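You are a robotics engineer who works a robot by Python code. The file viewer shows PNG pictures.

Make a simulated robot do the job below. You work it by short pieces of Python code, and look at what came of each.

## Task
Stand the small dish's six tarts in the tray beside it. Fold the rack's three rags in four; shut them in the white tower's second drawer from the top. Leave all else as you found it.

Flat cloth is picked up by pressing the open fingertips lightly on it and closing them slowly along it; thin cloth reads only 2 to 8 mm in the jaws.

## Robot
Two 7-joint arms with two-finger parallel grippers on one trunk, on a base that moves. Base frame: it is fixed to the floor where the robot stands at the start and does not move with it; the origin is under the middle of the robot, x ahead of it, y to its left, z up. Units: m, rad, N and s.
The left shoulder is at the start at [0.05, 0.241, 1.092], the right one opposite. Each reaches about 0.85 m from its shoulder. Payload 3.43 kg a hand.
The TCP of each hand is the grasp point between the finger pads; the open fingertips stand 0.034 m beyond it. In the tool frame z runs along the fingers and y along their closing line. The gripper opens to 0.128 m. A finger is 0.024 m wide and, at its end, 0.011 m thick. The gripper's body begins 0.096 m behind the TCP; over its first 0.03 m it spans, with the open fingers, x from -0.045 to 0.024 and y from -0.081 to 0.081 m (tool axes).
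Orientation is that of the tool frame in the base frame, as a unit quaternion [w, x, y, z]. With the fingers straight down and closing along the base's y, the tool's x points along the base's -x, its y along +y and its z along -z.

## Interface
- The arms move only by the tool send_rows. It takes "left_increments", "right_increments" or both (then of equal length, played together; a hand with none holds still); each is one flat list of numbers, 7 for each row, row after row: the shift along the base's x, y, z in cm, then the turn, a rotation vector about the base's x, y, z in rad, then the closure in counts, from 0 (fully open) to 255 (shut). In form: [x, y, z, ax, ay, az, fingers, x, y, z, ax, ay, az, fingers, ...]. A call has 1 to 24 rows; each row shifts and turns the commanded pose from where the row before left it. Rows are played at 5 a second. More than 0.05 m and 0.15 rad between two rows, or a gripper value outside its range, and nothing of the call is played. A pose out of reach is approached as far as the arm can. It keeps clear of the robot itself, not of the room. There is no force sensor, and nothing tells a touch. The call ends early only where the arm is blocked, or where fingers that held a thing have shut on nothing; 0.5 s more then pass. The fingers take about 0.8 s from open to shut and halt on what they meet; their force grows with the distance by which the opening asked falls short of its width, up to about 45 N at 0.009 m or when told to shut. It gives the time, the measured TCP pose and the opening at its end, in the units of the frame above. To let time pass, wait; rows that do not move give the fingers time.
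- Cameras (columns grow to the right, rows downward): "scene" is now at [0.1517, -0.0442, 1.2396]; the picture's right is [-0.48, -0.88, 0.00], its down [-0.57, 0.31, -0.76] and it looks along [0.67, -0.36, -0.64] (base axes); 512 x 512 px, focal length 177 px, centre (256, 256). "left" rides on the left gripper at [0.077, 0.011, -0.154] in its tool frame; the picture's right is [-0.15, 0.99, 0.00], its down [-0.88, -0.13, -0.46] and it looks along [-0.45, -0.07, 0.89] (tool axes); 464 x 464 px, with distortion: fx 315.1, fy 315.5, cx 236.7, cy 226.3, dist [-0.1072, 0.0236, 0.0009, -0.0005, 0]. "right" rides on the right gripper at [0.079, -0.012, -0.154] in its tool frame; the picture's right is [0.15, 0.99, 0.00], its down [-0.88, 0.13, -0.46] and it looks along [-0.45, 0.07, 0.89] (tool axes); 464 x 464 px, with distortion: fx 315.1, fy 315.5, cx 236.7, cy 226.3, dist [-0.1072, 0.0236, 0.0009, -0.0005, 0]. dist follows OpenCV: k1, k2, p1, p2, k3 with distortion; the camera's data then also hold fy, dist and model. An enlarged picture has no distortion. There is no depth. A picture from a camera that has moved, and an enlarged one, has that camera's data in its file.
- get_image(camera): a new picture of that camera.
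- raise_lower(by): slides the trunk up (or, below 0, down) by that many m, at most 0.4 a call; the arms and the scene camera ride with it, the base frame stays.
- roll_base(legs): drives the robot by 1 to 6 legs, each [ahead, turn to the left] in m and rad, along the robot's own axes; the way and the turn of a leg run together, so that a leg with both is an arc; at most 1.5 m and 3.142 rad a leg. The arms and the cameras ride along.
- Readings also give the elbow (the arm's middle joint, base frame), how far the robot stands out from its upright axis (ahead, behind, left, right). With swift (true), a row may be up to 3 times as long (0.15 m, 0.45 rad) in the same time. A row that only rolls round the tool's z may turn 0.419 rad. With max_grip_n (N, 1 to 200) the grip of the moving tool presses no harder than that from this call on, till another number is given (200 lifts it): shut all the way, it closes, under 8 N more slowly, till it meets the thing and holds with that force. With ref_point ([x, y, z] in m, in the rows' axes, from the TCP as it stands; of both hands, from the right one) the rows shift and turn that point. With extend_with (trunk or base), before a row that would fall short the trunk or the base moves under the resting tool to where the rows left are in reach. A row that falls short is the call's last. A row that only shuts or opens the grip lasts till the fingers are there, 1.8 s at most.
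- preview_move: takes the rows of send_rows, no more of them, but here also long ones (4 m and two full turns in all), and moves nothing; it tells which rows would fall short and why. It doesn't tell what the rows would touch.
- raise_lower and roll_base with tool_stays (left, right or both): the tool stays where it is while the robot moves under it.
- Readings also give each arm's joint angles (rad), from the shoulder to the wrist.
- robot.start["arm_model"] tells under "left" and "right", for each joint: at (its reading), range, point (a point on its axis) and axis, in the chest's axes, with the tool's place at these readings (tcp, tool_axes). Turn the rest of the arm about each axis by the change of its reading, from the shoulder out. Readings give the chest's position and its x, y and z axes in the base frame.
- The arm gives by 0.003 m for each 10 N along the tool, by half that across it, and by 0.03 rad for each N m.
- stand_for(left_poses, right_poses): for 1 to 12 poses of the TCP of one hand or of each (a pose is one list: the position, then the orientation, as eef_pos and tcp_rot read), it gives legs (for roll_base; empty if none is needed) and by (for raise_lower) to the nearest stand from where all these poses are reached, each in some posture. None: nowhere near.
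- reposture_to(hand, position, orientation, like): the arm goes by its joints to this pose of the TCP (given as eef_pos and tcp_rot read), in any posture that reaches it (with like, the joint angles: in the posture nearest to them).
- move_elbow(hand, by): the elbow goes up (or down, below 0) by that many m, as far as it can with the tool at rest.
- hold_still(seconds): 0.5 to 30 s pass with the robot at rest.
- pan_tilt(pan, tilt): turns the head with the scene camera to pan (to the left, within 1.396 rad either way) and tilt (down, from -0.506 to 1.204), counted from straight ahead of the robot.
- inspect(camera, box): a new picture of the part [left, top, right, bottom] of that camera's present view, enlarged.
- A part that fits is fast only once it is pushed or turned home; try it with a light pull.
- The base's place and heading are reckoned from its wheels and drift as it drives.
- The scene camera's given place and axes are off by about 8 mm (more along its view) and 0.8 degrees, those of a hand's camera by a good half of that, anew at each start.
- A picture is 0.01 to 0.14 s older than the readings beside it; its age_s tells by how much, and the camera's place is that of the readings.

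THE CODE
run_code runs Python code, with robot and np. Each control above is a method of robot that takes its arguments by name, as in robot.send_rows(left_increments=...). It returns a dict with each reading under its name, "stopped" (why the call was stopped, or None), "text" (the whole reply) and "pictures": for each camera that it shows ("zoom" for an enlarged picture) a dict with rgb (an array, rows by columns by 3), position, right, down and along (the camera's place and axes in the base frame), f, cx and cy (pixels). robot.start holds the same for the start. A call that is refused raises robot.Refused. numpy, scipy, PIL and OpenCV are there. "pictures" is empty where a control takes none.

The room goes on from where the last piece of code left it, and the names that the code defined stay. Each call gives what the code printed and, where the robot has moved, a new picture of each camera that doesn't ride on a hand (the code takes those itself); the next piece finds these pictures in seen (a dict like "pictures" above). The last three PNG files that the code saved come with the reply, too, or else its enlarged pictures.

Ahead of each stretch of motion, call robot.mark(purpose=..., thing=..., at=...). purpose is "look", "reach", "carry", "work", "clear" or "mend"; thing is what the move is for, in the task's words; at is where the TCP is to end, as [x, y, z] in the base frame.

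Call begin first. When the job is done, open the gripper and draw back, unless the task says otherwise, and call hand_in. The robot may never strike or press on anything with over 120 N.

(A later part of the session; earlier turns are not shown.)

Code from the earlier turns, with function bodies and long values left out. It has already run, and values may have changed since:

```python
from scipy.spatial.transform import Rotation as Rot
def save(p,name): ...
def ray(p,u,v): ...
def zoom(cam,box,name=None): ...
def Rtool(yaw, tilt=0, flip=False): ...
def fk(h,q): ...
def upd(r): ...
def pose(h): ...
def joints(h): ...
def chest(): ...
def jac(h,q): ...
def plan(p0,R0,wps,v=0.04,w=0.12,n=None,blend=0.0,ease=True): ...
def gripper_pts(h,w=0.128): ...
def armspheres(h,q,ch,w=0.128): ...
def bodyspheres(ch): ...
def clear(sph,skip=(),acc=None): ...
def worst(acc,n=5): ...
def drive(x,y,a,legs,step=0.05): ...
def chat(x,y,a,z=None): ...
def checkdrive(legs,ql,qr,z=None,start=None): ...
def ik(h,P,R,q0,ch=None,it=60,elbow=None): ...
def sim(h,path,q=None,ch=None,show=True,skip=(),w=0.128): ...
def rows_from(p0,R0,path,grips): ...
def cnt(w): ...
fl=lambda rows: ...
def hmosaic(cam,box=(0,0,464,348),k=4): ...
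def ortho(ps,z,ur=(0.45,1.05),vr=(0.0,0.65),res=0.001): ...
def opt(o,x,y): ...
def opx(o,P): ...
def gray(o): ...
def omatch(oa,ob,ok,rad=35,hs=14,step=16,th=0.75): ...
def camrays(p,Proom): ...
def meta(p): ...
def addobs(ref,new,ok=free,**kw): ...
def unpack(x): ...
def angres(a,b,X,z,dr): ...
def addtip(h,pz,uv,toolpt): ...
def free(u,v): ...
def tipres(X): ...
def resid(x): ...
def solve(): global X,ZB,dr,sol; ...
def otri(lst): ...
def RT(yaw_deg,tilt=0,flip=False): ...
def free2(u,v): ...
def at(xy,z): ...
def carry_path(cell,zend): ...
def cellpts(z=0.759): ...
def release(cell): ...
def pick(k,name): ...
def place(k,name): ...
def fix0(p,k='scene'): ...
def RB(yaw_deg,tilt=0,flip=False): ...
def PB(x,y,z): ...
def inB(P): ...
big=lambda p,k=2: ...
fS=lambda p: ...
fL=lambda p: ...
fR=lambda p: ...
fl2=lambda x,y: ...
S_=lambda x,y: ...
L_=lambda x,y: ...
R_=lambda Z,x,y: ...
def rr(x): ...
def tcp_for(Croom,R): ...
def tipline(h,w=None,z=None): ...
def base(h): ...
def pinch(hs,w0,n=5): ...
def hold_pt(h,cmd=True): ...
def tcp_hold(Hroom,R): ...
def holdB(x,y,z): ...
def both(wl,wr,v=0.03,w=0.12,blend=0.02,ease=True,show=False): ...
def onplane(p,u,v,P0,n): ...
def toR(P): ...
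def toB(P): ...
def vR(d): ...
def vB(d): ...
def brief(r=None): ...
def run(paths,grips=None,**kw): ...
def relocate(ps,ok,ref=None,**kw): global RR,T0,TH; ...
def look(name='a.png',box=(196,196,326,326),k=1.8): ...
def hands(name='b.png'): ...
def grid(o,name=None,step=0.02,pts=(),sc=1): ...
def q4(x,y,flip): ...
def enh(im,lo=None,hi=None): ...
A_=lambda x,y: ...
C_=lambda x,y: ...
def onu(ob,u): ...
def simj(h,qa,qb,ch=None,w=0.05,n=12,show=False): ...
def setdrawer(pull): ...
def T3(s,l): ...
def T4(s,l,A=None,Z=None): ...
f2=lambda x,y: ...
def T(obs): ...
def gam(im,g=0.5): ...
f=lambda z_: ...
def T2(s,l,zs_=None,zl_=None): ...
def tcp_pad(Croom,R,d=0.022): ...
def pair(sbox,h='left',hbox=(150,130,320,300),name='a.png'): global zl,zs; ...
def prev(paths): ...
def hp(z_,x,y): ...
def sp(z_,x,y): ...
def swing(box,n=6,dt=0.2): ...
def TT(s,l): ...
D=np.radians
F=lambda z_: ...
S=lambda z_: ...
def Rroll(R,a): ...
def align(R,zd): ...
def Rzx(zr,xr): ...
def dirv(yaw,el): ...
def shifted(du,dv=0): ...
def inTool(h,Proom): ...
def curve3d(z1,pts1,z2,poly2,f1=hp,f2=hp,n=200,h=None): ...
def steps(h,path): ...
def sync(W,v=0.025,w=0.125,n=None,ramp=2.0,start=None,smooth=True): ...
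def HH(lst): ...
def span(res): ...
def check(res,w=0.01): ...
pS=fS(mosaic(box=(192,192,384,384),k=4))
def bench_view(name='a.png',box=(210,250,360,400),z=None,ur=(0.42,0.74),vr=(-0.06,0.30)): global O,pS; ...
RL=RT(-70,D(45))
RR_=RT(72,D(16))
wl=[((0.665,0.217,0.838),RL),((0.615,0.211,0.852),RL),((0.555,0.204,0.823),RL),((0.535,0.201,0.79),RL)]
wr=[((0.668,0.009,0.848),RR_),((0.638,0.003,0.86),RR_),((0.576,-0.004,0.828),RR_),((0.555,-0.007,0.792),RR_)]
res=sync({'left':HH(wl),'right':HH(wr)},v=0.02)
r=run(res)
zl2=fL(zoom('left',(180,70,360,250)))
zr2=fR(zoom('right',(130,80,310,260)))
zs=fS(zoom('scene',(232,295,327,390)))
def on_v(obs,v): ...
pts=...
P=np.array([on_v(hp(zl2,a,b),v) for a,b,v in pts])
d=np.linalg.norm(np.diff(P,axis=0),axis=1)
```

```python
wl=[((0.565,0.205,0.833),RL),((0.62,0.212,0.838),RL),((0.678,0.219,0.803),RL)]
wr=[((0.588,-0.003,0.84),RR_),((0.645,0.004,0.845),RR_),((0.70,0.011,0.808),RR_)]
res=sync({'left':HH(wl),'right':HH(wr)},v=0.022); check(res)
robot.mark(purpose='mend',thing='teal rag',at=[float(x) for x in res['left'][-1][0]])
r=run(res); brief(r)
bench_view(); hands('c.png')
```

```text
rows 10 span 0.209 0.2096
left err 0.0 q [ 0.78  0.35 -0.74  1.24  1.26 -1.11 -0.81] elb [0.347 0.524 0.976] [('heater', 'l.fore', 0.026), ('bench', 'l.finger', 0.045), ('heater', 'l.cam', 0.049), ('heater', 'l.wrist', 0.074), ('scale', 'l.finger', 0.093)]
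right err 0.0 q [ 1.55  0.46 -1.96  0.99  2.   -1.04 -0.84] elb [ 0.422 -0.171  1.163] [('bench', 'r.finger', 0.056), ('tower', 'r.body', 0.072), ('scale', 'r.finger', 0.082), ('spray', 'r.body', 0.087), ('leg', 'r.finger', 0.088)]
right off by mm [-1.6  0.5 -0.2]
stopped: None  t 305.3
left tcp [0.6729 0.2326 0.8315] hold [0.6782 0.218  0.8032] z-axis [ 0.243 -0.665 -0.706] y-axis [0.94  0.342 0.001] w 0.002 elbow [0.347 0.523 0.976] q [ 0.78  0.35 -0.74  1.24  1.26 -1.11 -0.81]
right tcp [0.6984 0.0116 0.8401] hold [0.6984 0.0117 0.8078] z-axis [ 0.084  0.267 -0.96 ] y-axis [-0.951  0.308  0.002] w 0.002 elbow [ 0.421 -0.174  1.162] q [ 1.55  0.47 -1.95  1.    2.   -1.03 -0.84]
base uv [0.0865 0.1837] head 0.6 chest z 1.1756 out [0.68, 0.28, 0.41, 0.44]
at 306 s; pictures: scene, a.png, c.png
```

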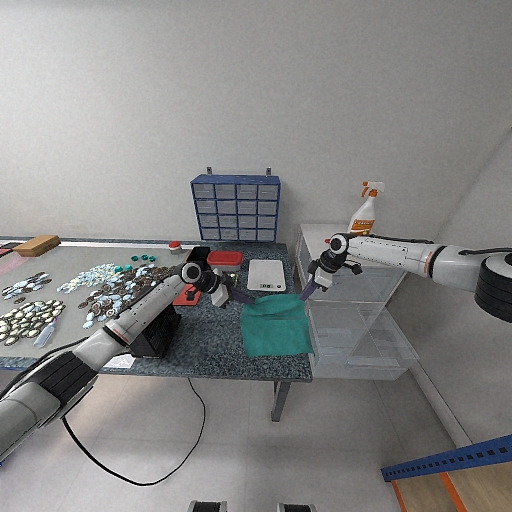

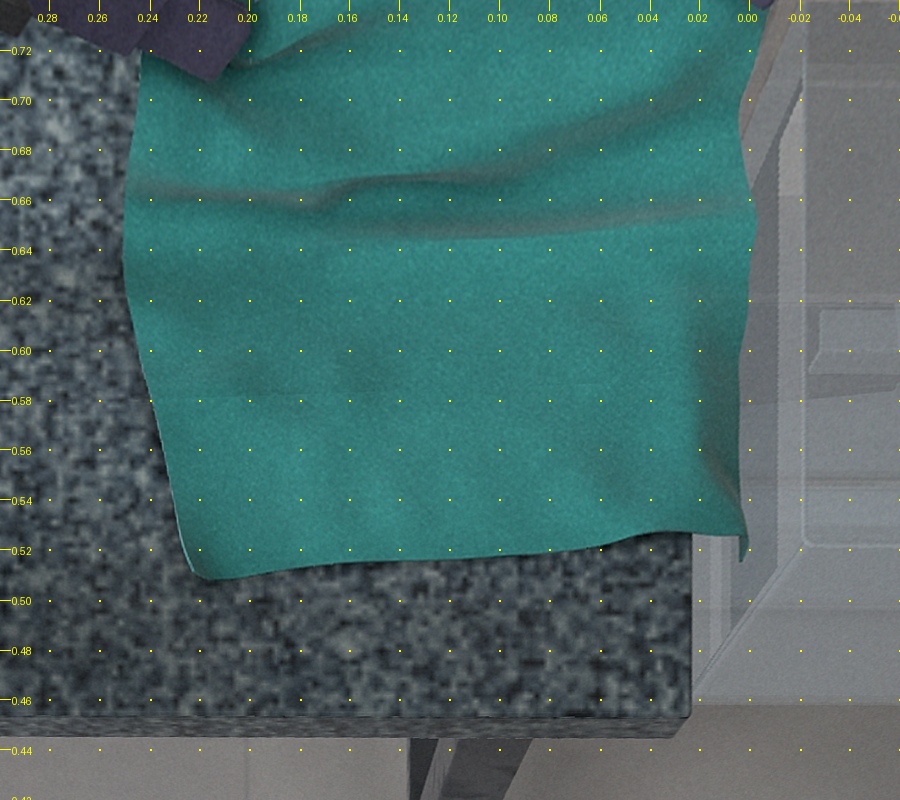

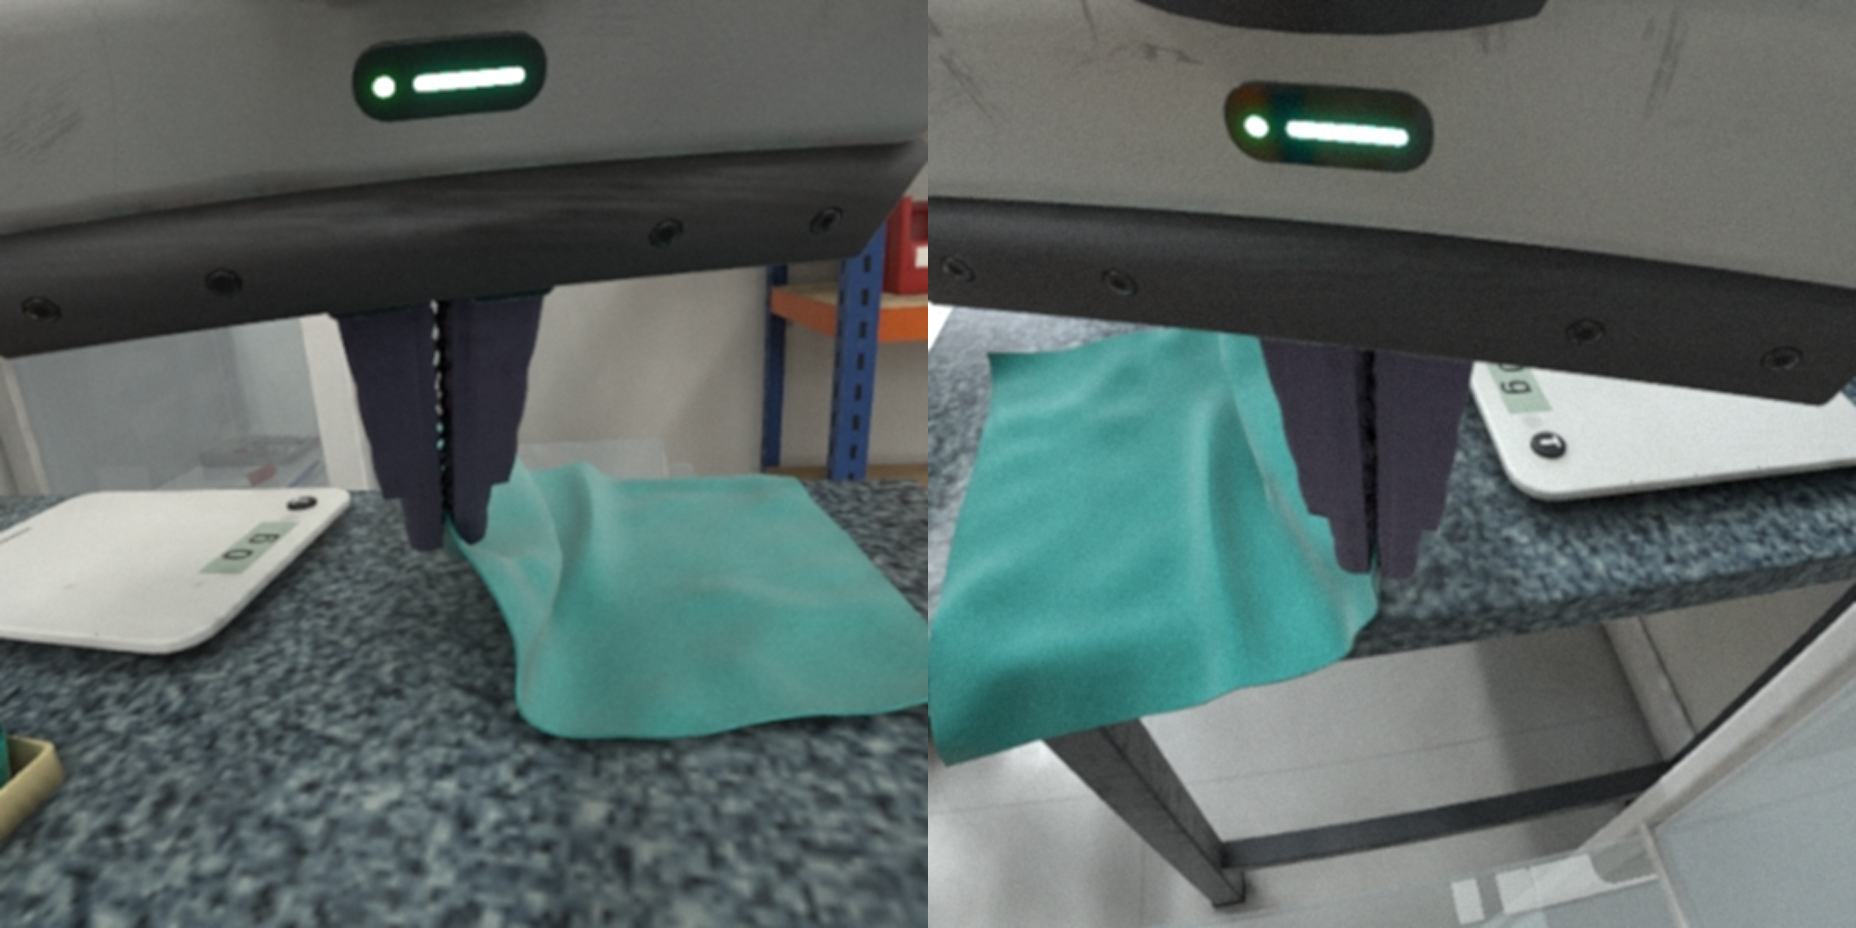

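```python
wl=[((0.645,0.214,0.823),RL),((0.61,0.21,0.83),RL),((0.565,0.205,0.812),RL),((0.545,0.202,0.783),RL)]
wr=[((0.672,0.007,0.832),RR_),((0.638,0.003,0.84),RR_),((0.587,-0.003,0.819),RR_),((0.563,-0.006,0.786),RR_)]
res=sync({'left':HH(wl),'right':HH(wr)},v=0.02); check(res)
robot.mark(purpose='work',thing='teal rag',at=[float(x) for x in res['left'][-1][0]])
r=run(res); brief(r)
bench_view()
zl2=fL(zoom('left',(170,70,370,270))); zr2=fR(zoom('right',(120,80,320,280))); save(np.hstack([F(zl2),F(zr2)]),'b.png')
```

```text
rows 10 span 0.2088 0.2093
left err 0.0 q [ 0.48  0.54 -0.79  1.81  1.06 -1.04 -0.49] elb [0.265 0.577 0.939] [('heater', 'l.fore', 0.028), ('bench', 'l.finger', 0.032), ('heater', 'l.cam', 0.05), ('heater', 'l.wrist', 0.076), ('bench', 'l.cam', 0.095)]
right err 0.0 q [ 1.67  0.81 -2.14  1.72  1.7  -0.82 -0.43] elb [ 0.364 -0.262  1.188] [('bench', 'r.finger', 0.043), ('leg', 'r.finger', 0.076), ('tower', 'r.body', 0.078), ('scale', 'r.finger', 0.087), ('spray', 'r.body', 0.089)]
right off by mm [-1.7  0.2 -0.4]
stopped: None  t 308.0
left tcp [0.5401 0.2166 0.8113] hold [0.5455 0.202  0.783 ] z-axis [ 0.245 -0.663 -0.707] y-axis [0.939 0.345 0.002] w 0.002 elbow [0.265 0.578 0.939] q [ 0.48  0.54 -0.79  1.81  1.06 -1.04 -0.48]
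right tcp [ 0.5613 -0.0057  0.8179] hold [ 0.5613 -0.0056  0.7856] z-axis [ 0.086  0.268 -0.96 ] y-axis [-0.951  0.31   0.001] w 0.002 elbow [ 0.363 -0.263  1.19 ] q [ 1.68  0.81 -2.15  1.72  1.71 -0.8  -0.43]
base uv [0.0865 0.1837] head 0.6 chest z 1.1755 out [0.54, 0.28, 0.46, 0.53]
at 308 s; pictures: scene, a.png, b.png
```

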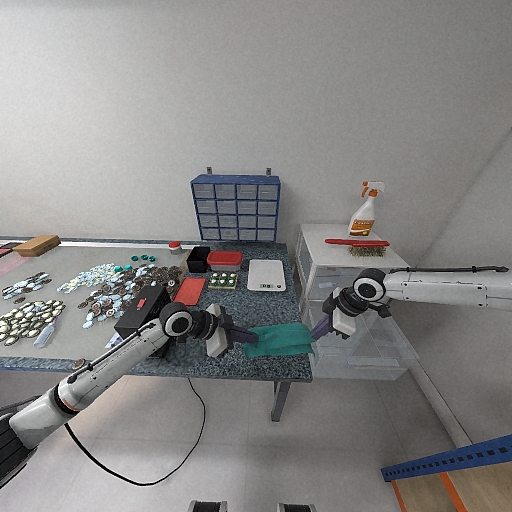

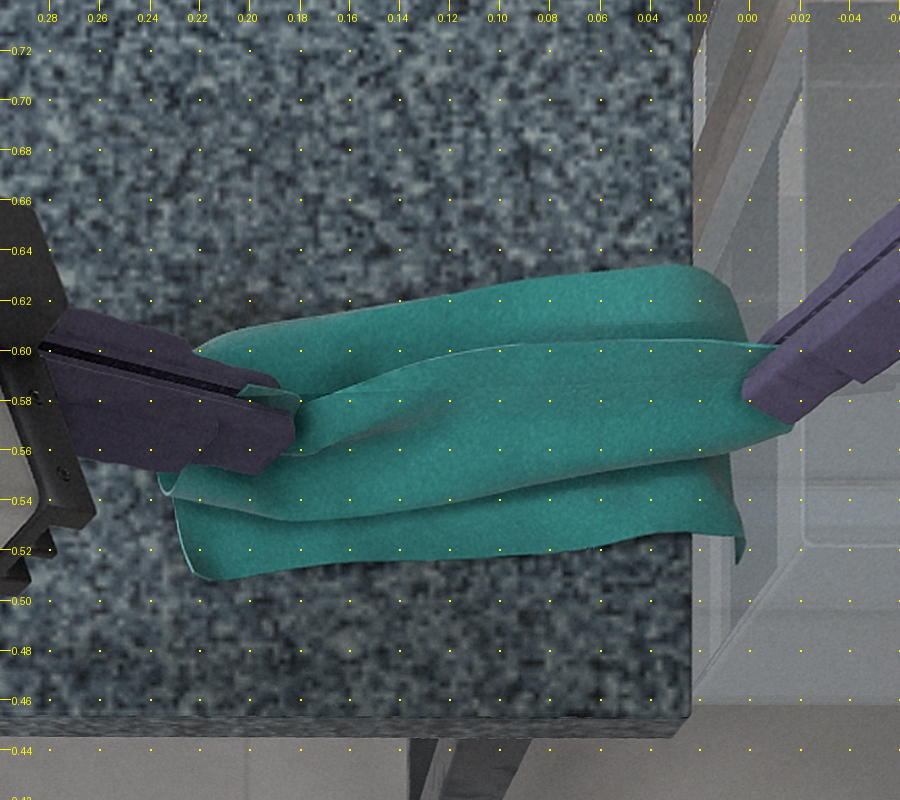

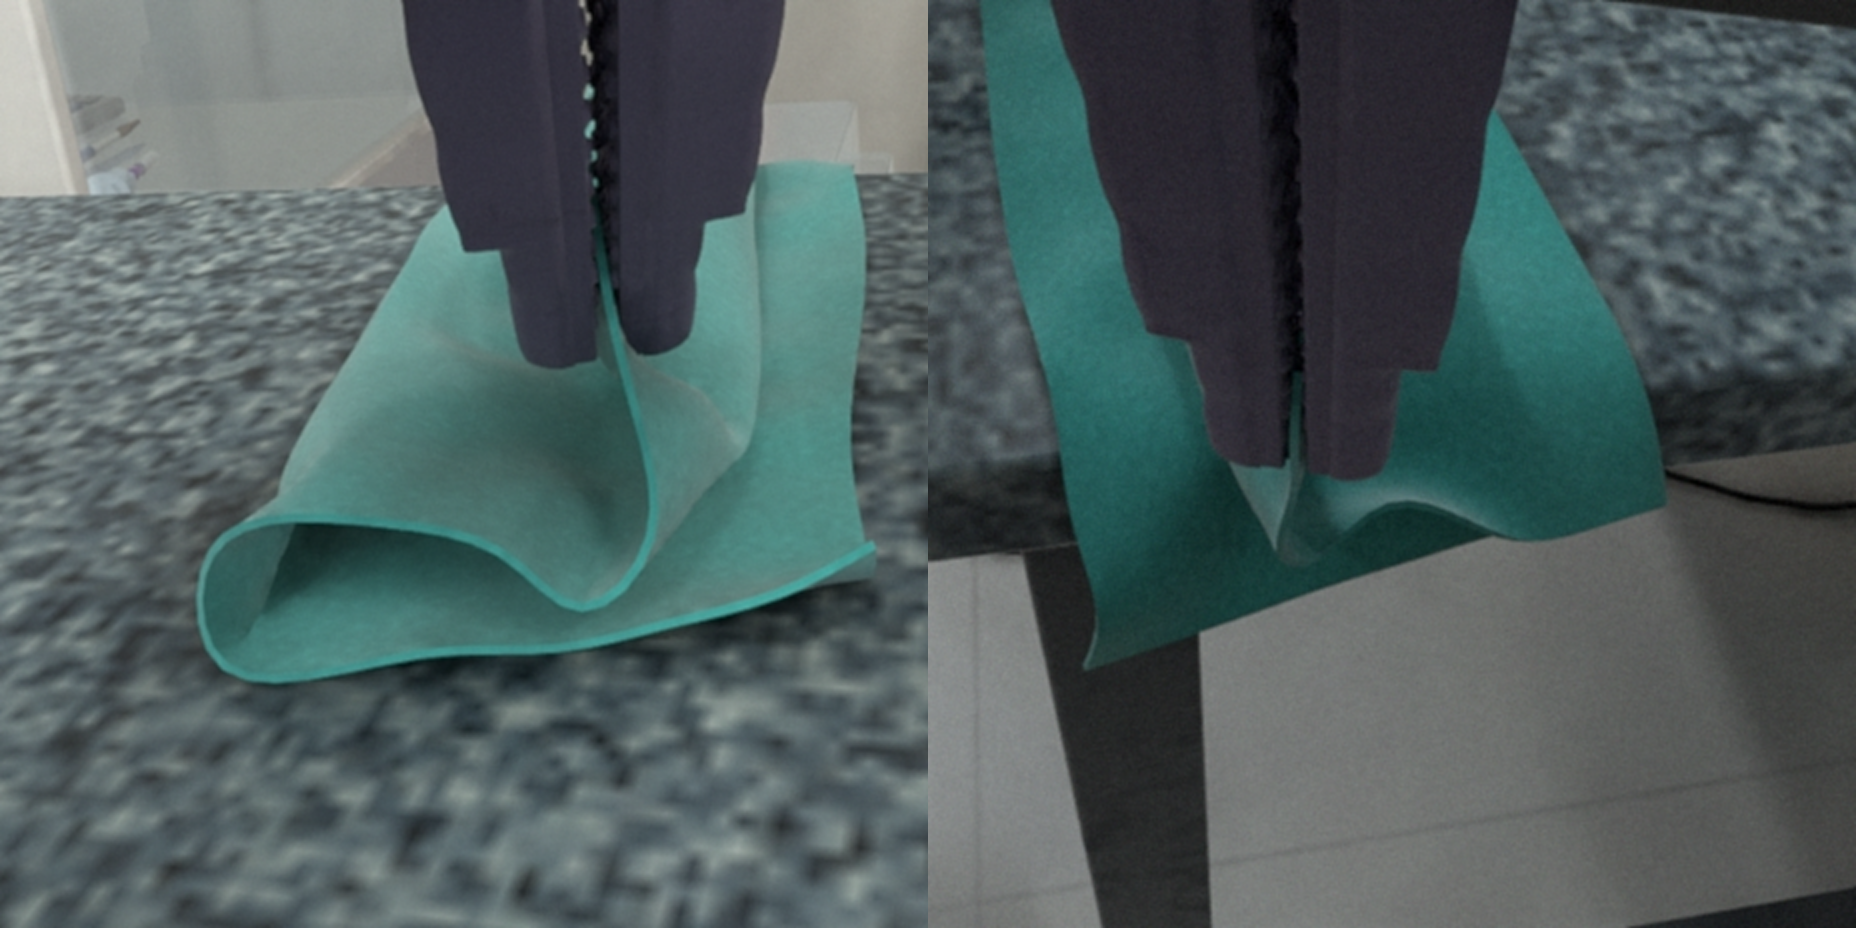

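```python
def lean(R,deg): return Rot.from_rotvec(vB(np.array([0.09,-1.0,0]))/np.hypot(0.09,1)*D(deg)).as_matrix()@R
print(vR(lean(RR_,30)[:,2]).round(2))
wl=[((0.575,0.206,0.822),RL),((0.62,0.212,0.825),RL),((0.65,0.215,0.803),RL),((0.607,0.21,0.797),lean(RL,12)),((0.575,0.206,0.778),lean(RL,25)),((0.553,0.203,0.767),lean(RL,28))]
wr=[((0.595,-0.002,0.83),RR_),((0.643,0.004,0.835),RR_),((0.673,0.007,0.813),RR_),((0.63,0.002,0.812),lean(RR_,12)),((0.592,-0.002,0.785),lean(RR_,25)),((0.564,-0.005,0.769),lean(RR_,28))]
res=sync({'left':HH(wl),'right':HH(wr)},v=0.018,w=0.1); check(res,0.025); prev(res)
```

```text
[ 0.55  0.3  -0.78]
rows 17 span 0.2083 0.2098
left err 0.0 q [ 0.21  0.56 -0.79  1.92  0.57 -0.64 -0.6 ] elb [0.196 0.583 0.914] [('bench', 'l.finger', 0.006), ('heater', 'l.fore', 0.026), ('bench', 'l.cam', 0.047), ('heater', 'l.cam', 0.054), ('bench', 'l.body', 0.055)]
right err 0.0 q [ 1.47  1.01 -2.14  2.06  0.47 -0.61  0.36] elb [ 0.314 -0.305  1.147] [('bench', 'r.finger', 0.019), ('leg', 'r.finger', 0.053), ('post', 'r.fore', 0.061), ('post', 'r.upper', 0.061), ('shelf', 'r.fore', 0.062)]
every row is in reach
at 308 s; pictures: scene
```

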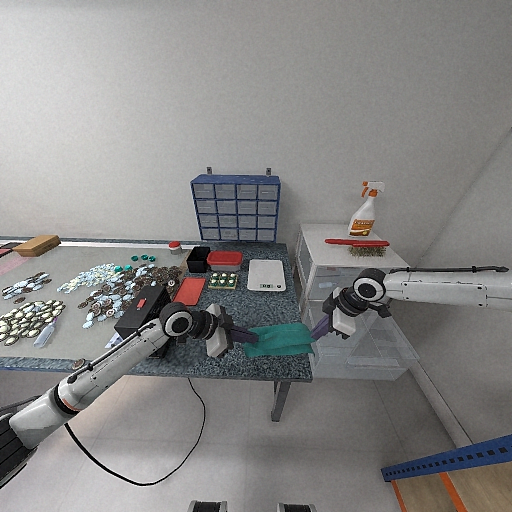

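```python
robot.mark(purpose='mend',thing='teal rag',at=[float(x) for x in res['left'][-1][0]])
r=run(res); brief(r)
bench_view()
zl2=fL(zoom('left',(150,70,370,290))); zr2=fR(zoom('right',(110,70,330,290))); save(np.hstack([F(zl2),F(zr2)]),'b.png')
```

```text
right off by mm [-2.   0.3  0.5]
stopped: None  t 311.8
left tcp [0.535  0.2161 0.7899] hold [0.5529 0.2025 0.7668] z-axis [ 0.549 -0.64  -0.538] y-axis [0.829 0.334 0.449] w 0.002 elbow [0.196 0.583 0.912] q [ 0.21  0.56 -0.79  1.92  0.57 -0.64 -0.6 ]
right tcp [ 0.5469 -0.0059  0.798 ] hold [ 0.5619 -0.0046  0.7694] z-axis [ 0.519  0.303 -0.799] y-axis [-0.845  0.319 -0.428] w 0.002 elbow [ 0.308 -0.308  1.139] q [ 1.43  1.03 -2.09  2.07  0.5  -0.63  0.31]
base uv [0.0865 0.1837] head 0.6 chest z 1.173 out [0.49, 0.28, 0.46, 0.57]
at 312 s; pictures: scene, a.png, b.png
```

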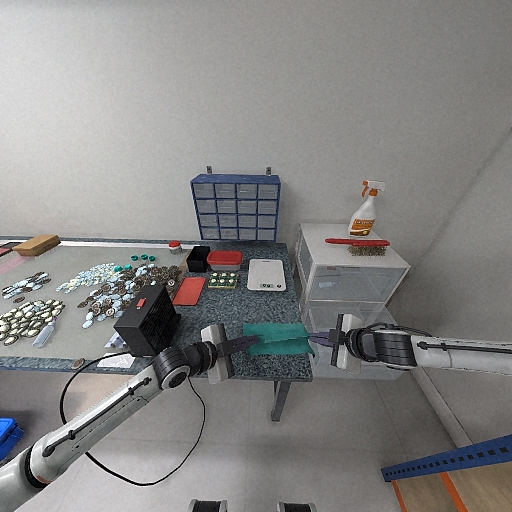

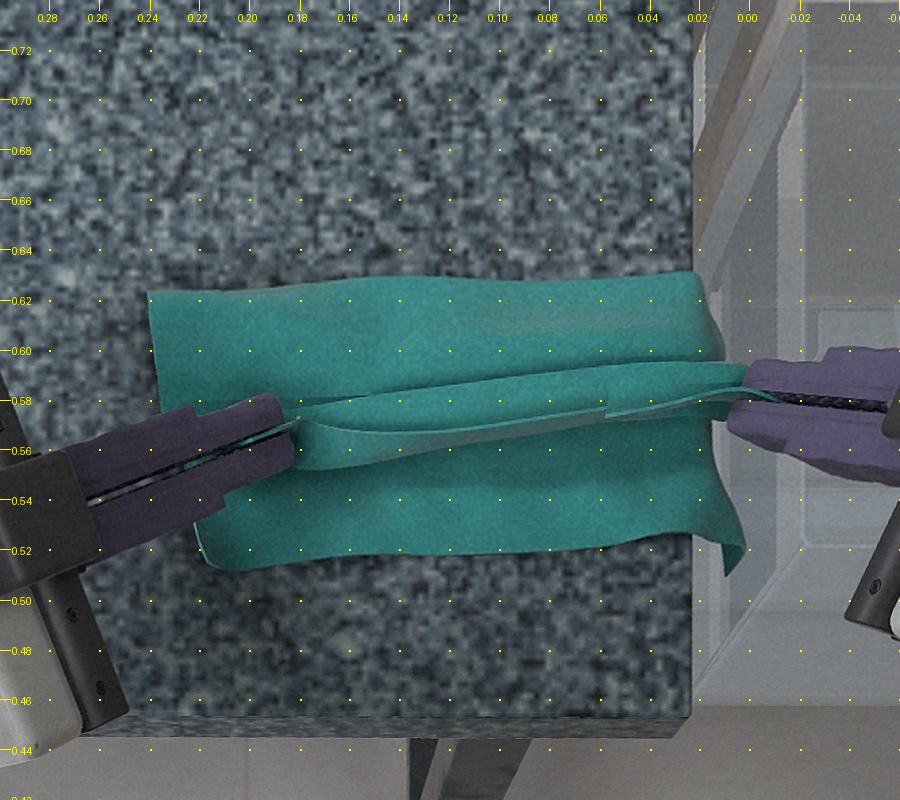

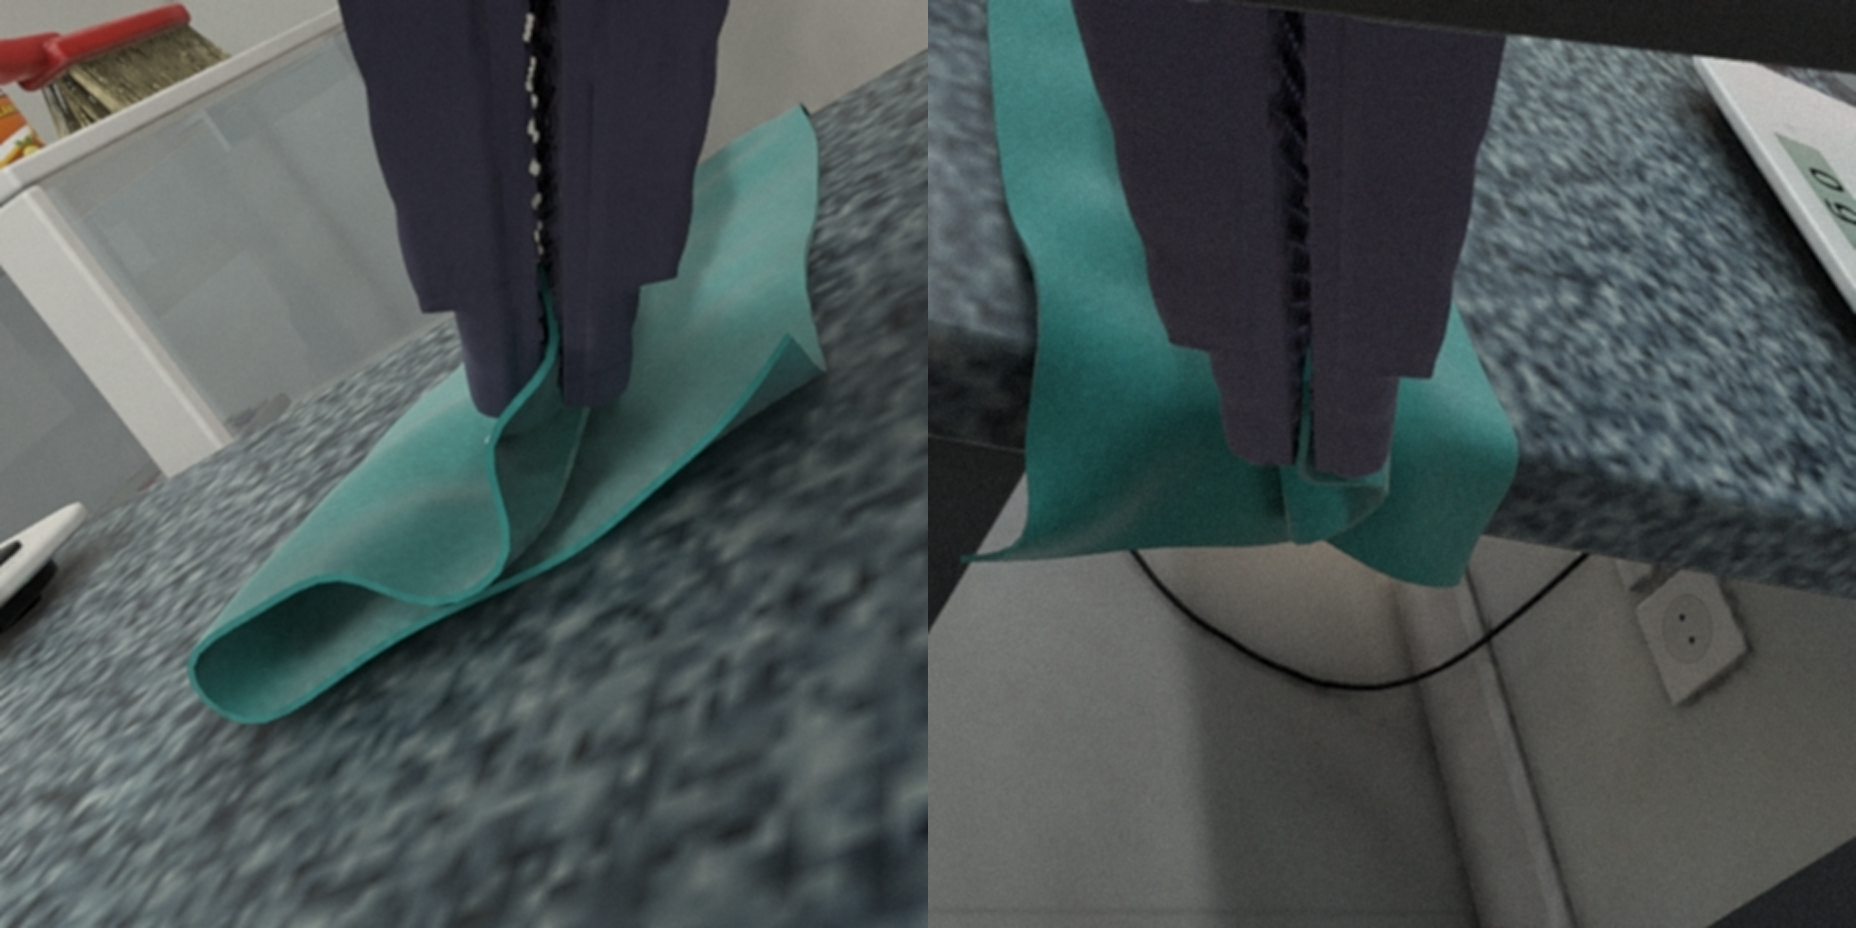

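```python
res=sync({'left':HH([((0.537,0.211,0.767),lean(RL,30))]),'right':HH([((0.546,0.003,0.769),lean(RR_,30))])},n=4); check(res,0.025)
robot.mark(purpose='work',thing='teal rag',at=[float(x) for x in res['left'][-1][0]])
r=run(res); brief(r)
bench_view()
zl2=fL(zoom('left',(150,70,370,290))); zr2=fR(zoom('right',(110,70,330,290))); save(np.hstack([F(zl2),F(zr2)]),'b.png')
```

```text
rows 4 span 0.2082 0.2083
left err 0.0 q [ 0.13  0.59 -0.77  1.98  0.51 -0.61 -0.6 ] elb [0.176 0.592 0.913] [('bench', 'l.finger', 0.006), ('bench', 'l.cam', 0.045), ('bench', 'l.body', 0.055), ('heaterfoot', 'l.cam', 0.072), ('heater', 'l.cam', 0.074)]
right err 0.0 q [ 1.36  1.06 -2.05  2.14  0.35 -0.69  0.4 ] elb [ 0.3   -0.312  1.128] [('bench', 'r.finger', 0.018), ('leg', 'r.finger', 0.049), ('post', 'r.fore', 0.055), ('post', 'r.upper', 0.055), ('shelf', 'r.fore', 0.055)]
right off by mm [-1.6 -0.   0.5]
stopped: None  t 313.3
left tcp [0.5187 0.2241 0.7901] hold [0.5375 0.2107 0.7676] z-axis [ 0.568 -0.637 -0.522] y-axis [0.812 0.329 0.482] w 0.002 elbow [0.178 0.592 0.913] q [ 0.14  0.6  -0.77  1.98  0.52 -0.61 -0.6 ]
right tcp [0.5284 0.0016 0.7975] hold [0.5443 0.003  0.7694] z-axis [ 0.545  0.304 -0.781] y-axis [-0.831  0.318 -0.456] w 0.002 elbow [ 0.3   -0.312  1.129] q [ 1.36  1.06 -2.05  2.14  0.36 -0.69  0.39]
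base uv [0.0865 0.1837] head 0.6 chest z 1.173 out [0.48, 0.28, 0.48, 0.57]
at 314 s; pictures: scene, a.png, b.png
```

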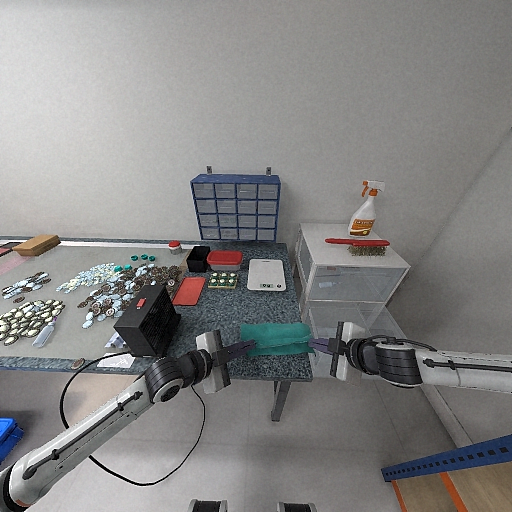

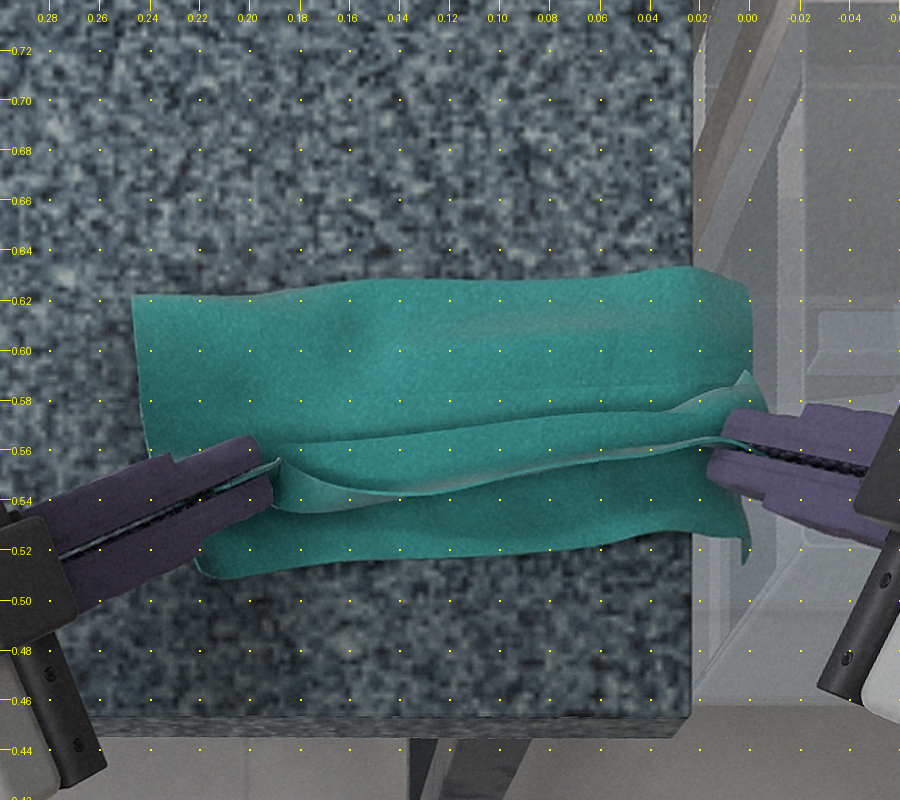

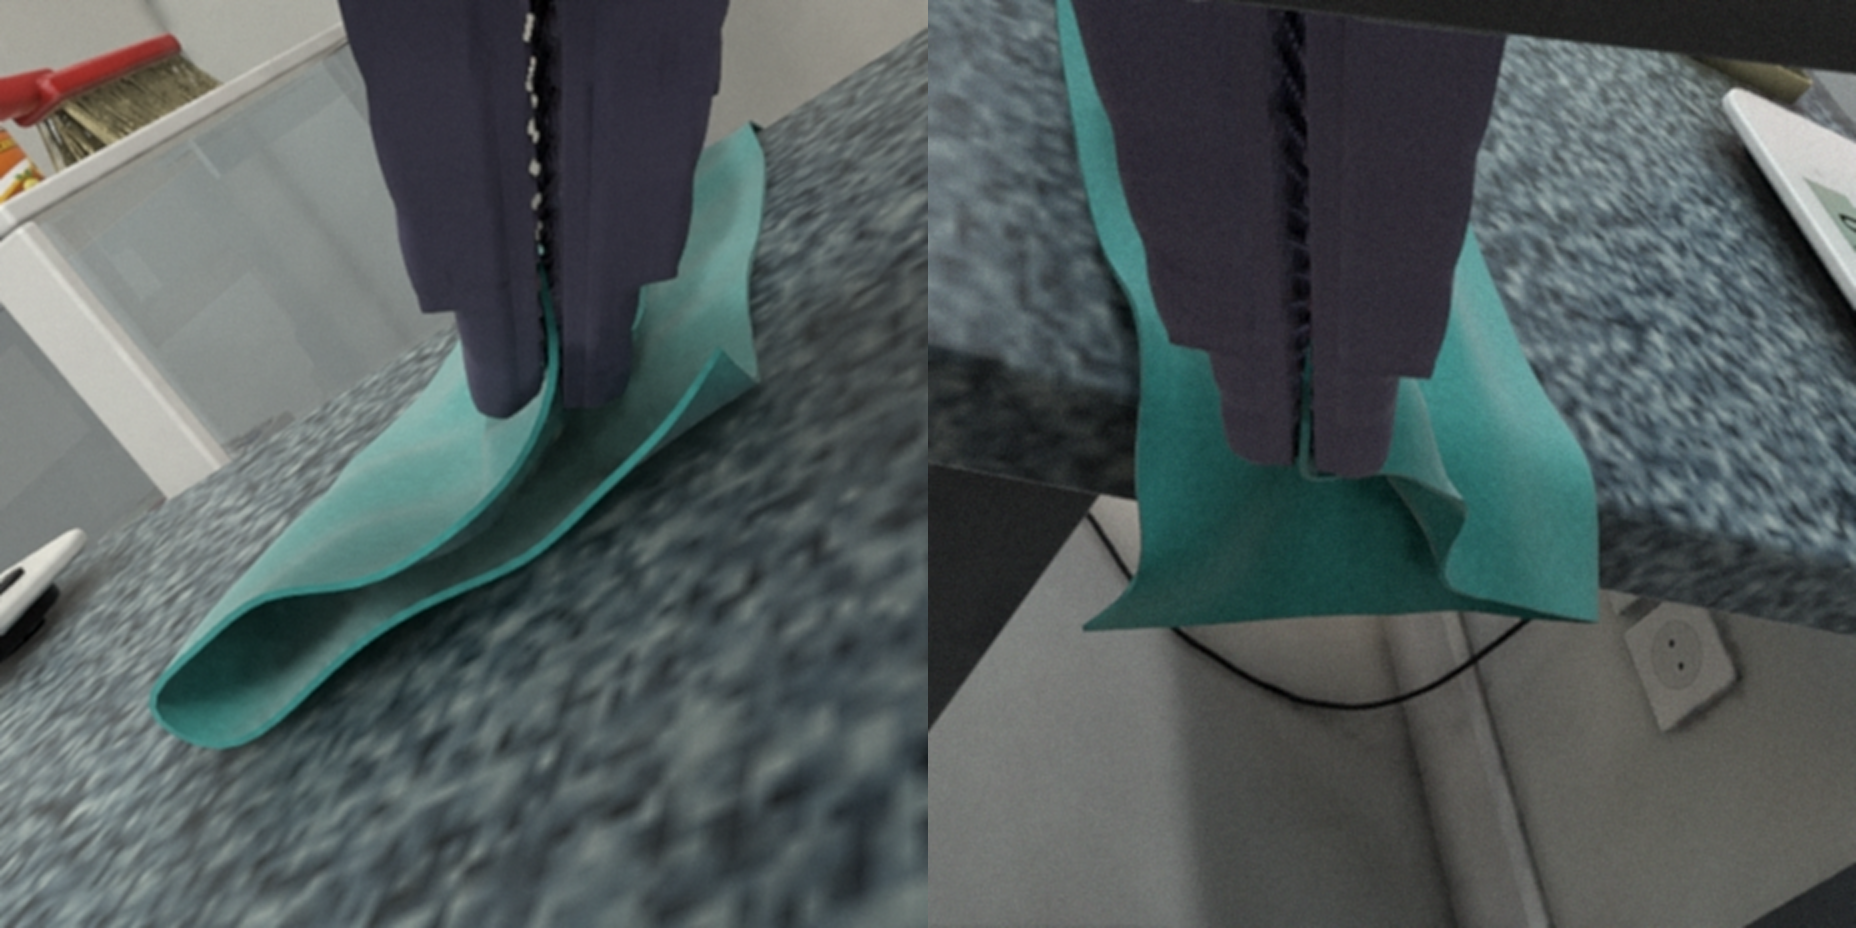

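```python
res=sync({'right':HH([((0.575,0.007,0.769),lean(RR_,30)),((0.597,0.012,0.768),lean(RR_,30))])},v=0.012); check(res,0.025)
robot.mark(purpose='mend',thing='teal rag',at=[float(x) for x in res['right'][-1][0]])
r=run(res); brief(r)
bench_view()
zl2=fL(zoom('left',(150,70,370,290))); zr2=fR(zoom('right',(110,70,330,290))); save(np.hstack([F(zl2),F(zr2)]),'b.png')
```

```text
right err 0.0 q [ 1.41  0.94 -2.05  1.97  0.49 -0.62  0.34] elb [ 0.331 -0.29   1.132] [('bench', 'r.finger', 0.01), ('leg', 'r.finger', 0.048), ('post', 'r.fore', 0.056), ('post', 'r.upper', 0.056), ('shelf', 'r.fore', 0.056)]
right off by mm [-1.6  0.3  0. ]
stopped: None  t 315.4
left tcp [0.5187 0.224  0.7897] hold [0.5375 0.2106 0.7672] z-axis [ 0.568 -0.636 -0.522] y-axis [0.812 0.33  0.481] w 0.002 elbow [0.177 0.592 0.915] q [ 0.14  0.6  -0.78  1.97  0.52 -0.6  -0.6 ]
right tcp [0.5794 0.011  0.796 ] hold [0.5955 0.0124 0.768 ] z-axis [ 0.55   0.305 -0.778] y-axis [-0.829  0.317 -0.461] w 0.002 elbow [ 0.331 -0.29   1.134] q [ 1.41  0.94 -2.06  1.97  0.47 -0.62  0.35]
base uv [0.0865 0.1837] head 0.6 chest z 1.1754 out [0.53, 0.28, 0.47, 0.55]
at 315 s; pictures: scene, a.png, b.png
```

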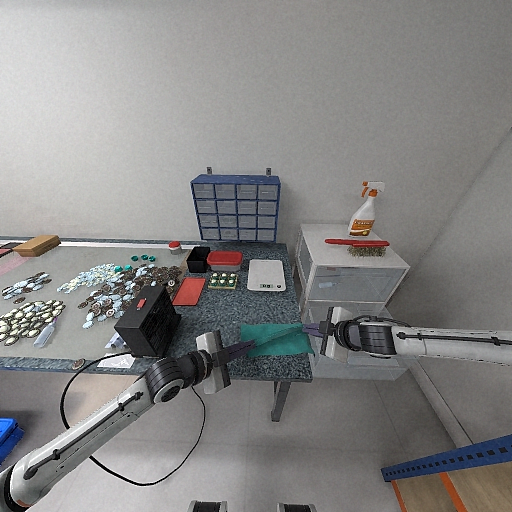

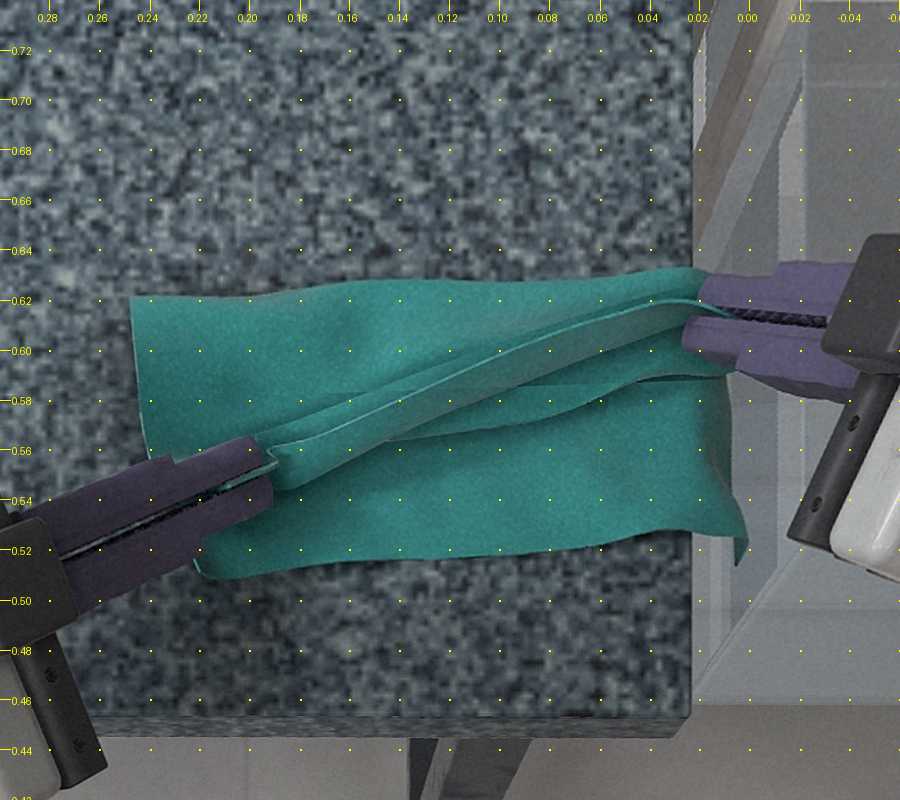

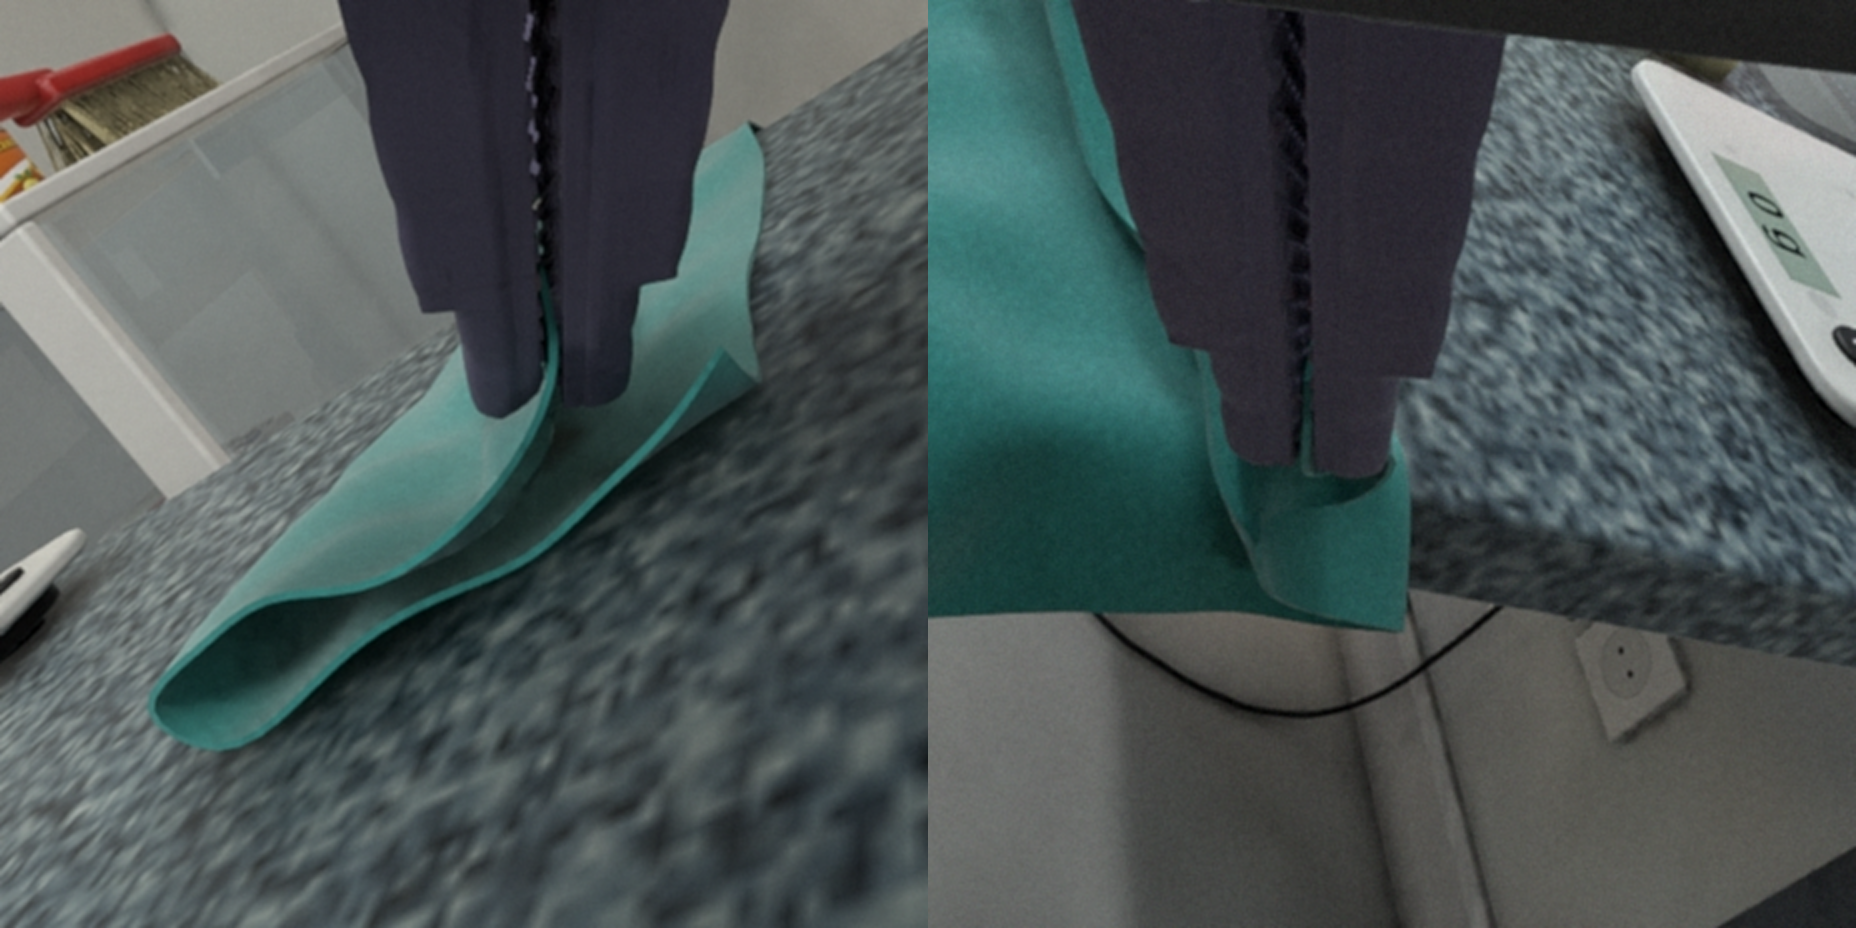

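```python
RL2=RT(-70,D(38))
wl=[((0.575,0.213,0.822),lean(RL2,15)),((0.635,0.222,0.835),lean(RL2,5)),((0.70,0.236,0.802),RL2)]
wr=[((0.625,0.012,0.832),lean(RR_,20)),((0.68,0.019,0.845),lean(RR_,15)),((0.74,0.032,0.803),lean(RR_,12))]
res=sync({'left':HH(wl),'right':HH(wr)},v=0.02); check(res); prev(res)
```

```text
rows 12 span 0.2069 0.2082
left err 0.0 q [ 0.87  0.26 -0.69  1.09  1.15 -1.24 -0.83] elb [0.37  0.499 0.992] [('bench', 'l.finger', 0.015), ('heater', 'l.fore', 0.04), ('heater', 'l.cam', 0.046), ('bench', 'l.cam', 0.053), ('bench', 'l.body', 0.066)]
right err 0.0 q [ 1.55  0.46 -2.01  1.06  1.9  -0.78 -0.77] elb [ 0.422 -0.17   1.162] [('bench', 'r.finger', 0.02), ('scale', 'r.finger', 0.051), ('tower', 'r.body', 0.065), ('leg', 'r.finger', 0.069), ('post', 'r.fore', 0.076)]
every row is in reach
at 315 s; pictures: scene
```

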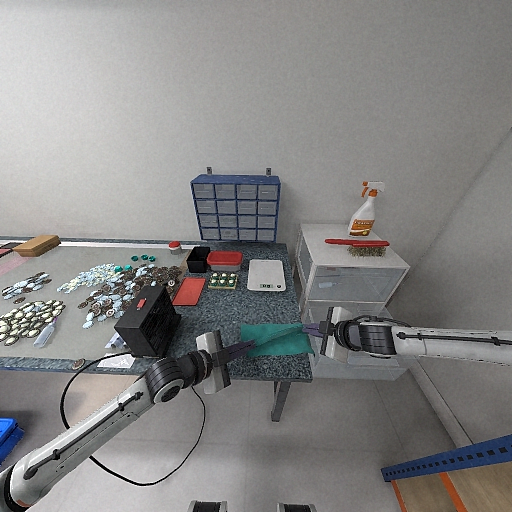

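```python
wl=[((0.575,0.213,0.822),lean(RL2,15)),((0.64,0.223,0.835),lean(RL2,5)),((0.715,0.241,0.802),RL2)]
wr=[((0.625,0.012,0.832),lean(RR_,20)),((0.675,0.018,0.845),lean(RR_,15)),((0.733,0.033,0.803),lean(RR_,12))]
res=sync({'left':HH(wl),'right':HH(wr)},v=0.02); check(res)
robot.mark(purpose='mend',thing='teal rag',at=[float(x) for x in res['left'][-1][0]])
r=run(res); brief(r)
bench_view(ur=(0.46,0.80)); hands('c.png')
```

```text
rows 13 span 0.207 0.2088
left err 0.0 q [ 0.91  0.23 -0.69  0.98  1.17 -1.24 -0.89] elb [0.379 0.491 1.002] [('bench', 'l.finger', 0.015), ('heater', 'l.fore', 0.043), ('heater', 'l.cam', 0.046), ('bench', 'l.cam', 0.053), ('scale', 'l.finger', 0.061)]
right err 0.0 q [ 1.56  0.47 -2.02  1.11  1.88 -0.77 -0.74] elb [ 0.42  -0.175  1.165] [('bench', 'r.finger', 0.02), ('scale', 'r.finger', 0.054), ('leg', 'r.finger', 0.069), ('tower', 'r.body', 0.07), ('post', 'r.fore', 0.077)]
right off by mm [-2.4  0.8 -0.1]
stopped: None  t 318.4
left tcp [0.711  0.2519 0.8325] hold [0.7153 0.2407 0.8026] z-axis [ 0.216 -0.578 -0.787] y-axis [0.939 0.344 0.005] w 0.002 elbow [0.378 0.491 1.   ] q [ 0.91  0.23 -0.68  0.99  1.15 -1.24 -0.89]
right tcp [0.724  0.0333 0.8345] hold [0.7306 0.034  0.8029] z-axis [ 0.28   0.284 -0.917] y-axis [-0.932  0.31  -0.189] w 0.002 elbow [ 0.418 -0.18   1.159] q [ 1.54  0.49 -1.96  1.12  1.83 -0.79 -0.72]
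base uv [0.0865 0.1837] head 0.6 chest z 1.1755 out [0.68, 0.28, 0.37, 0.44]
at 319 s; pictures: scene, a.png, c.png
```

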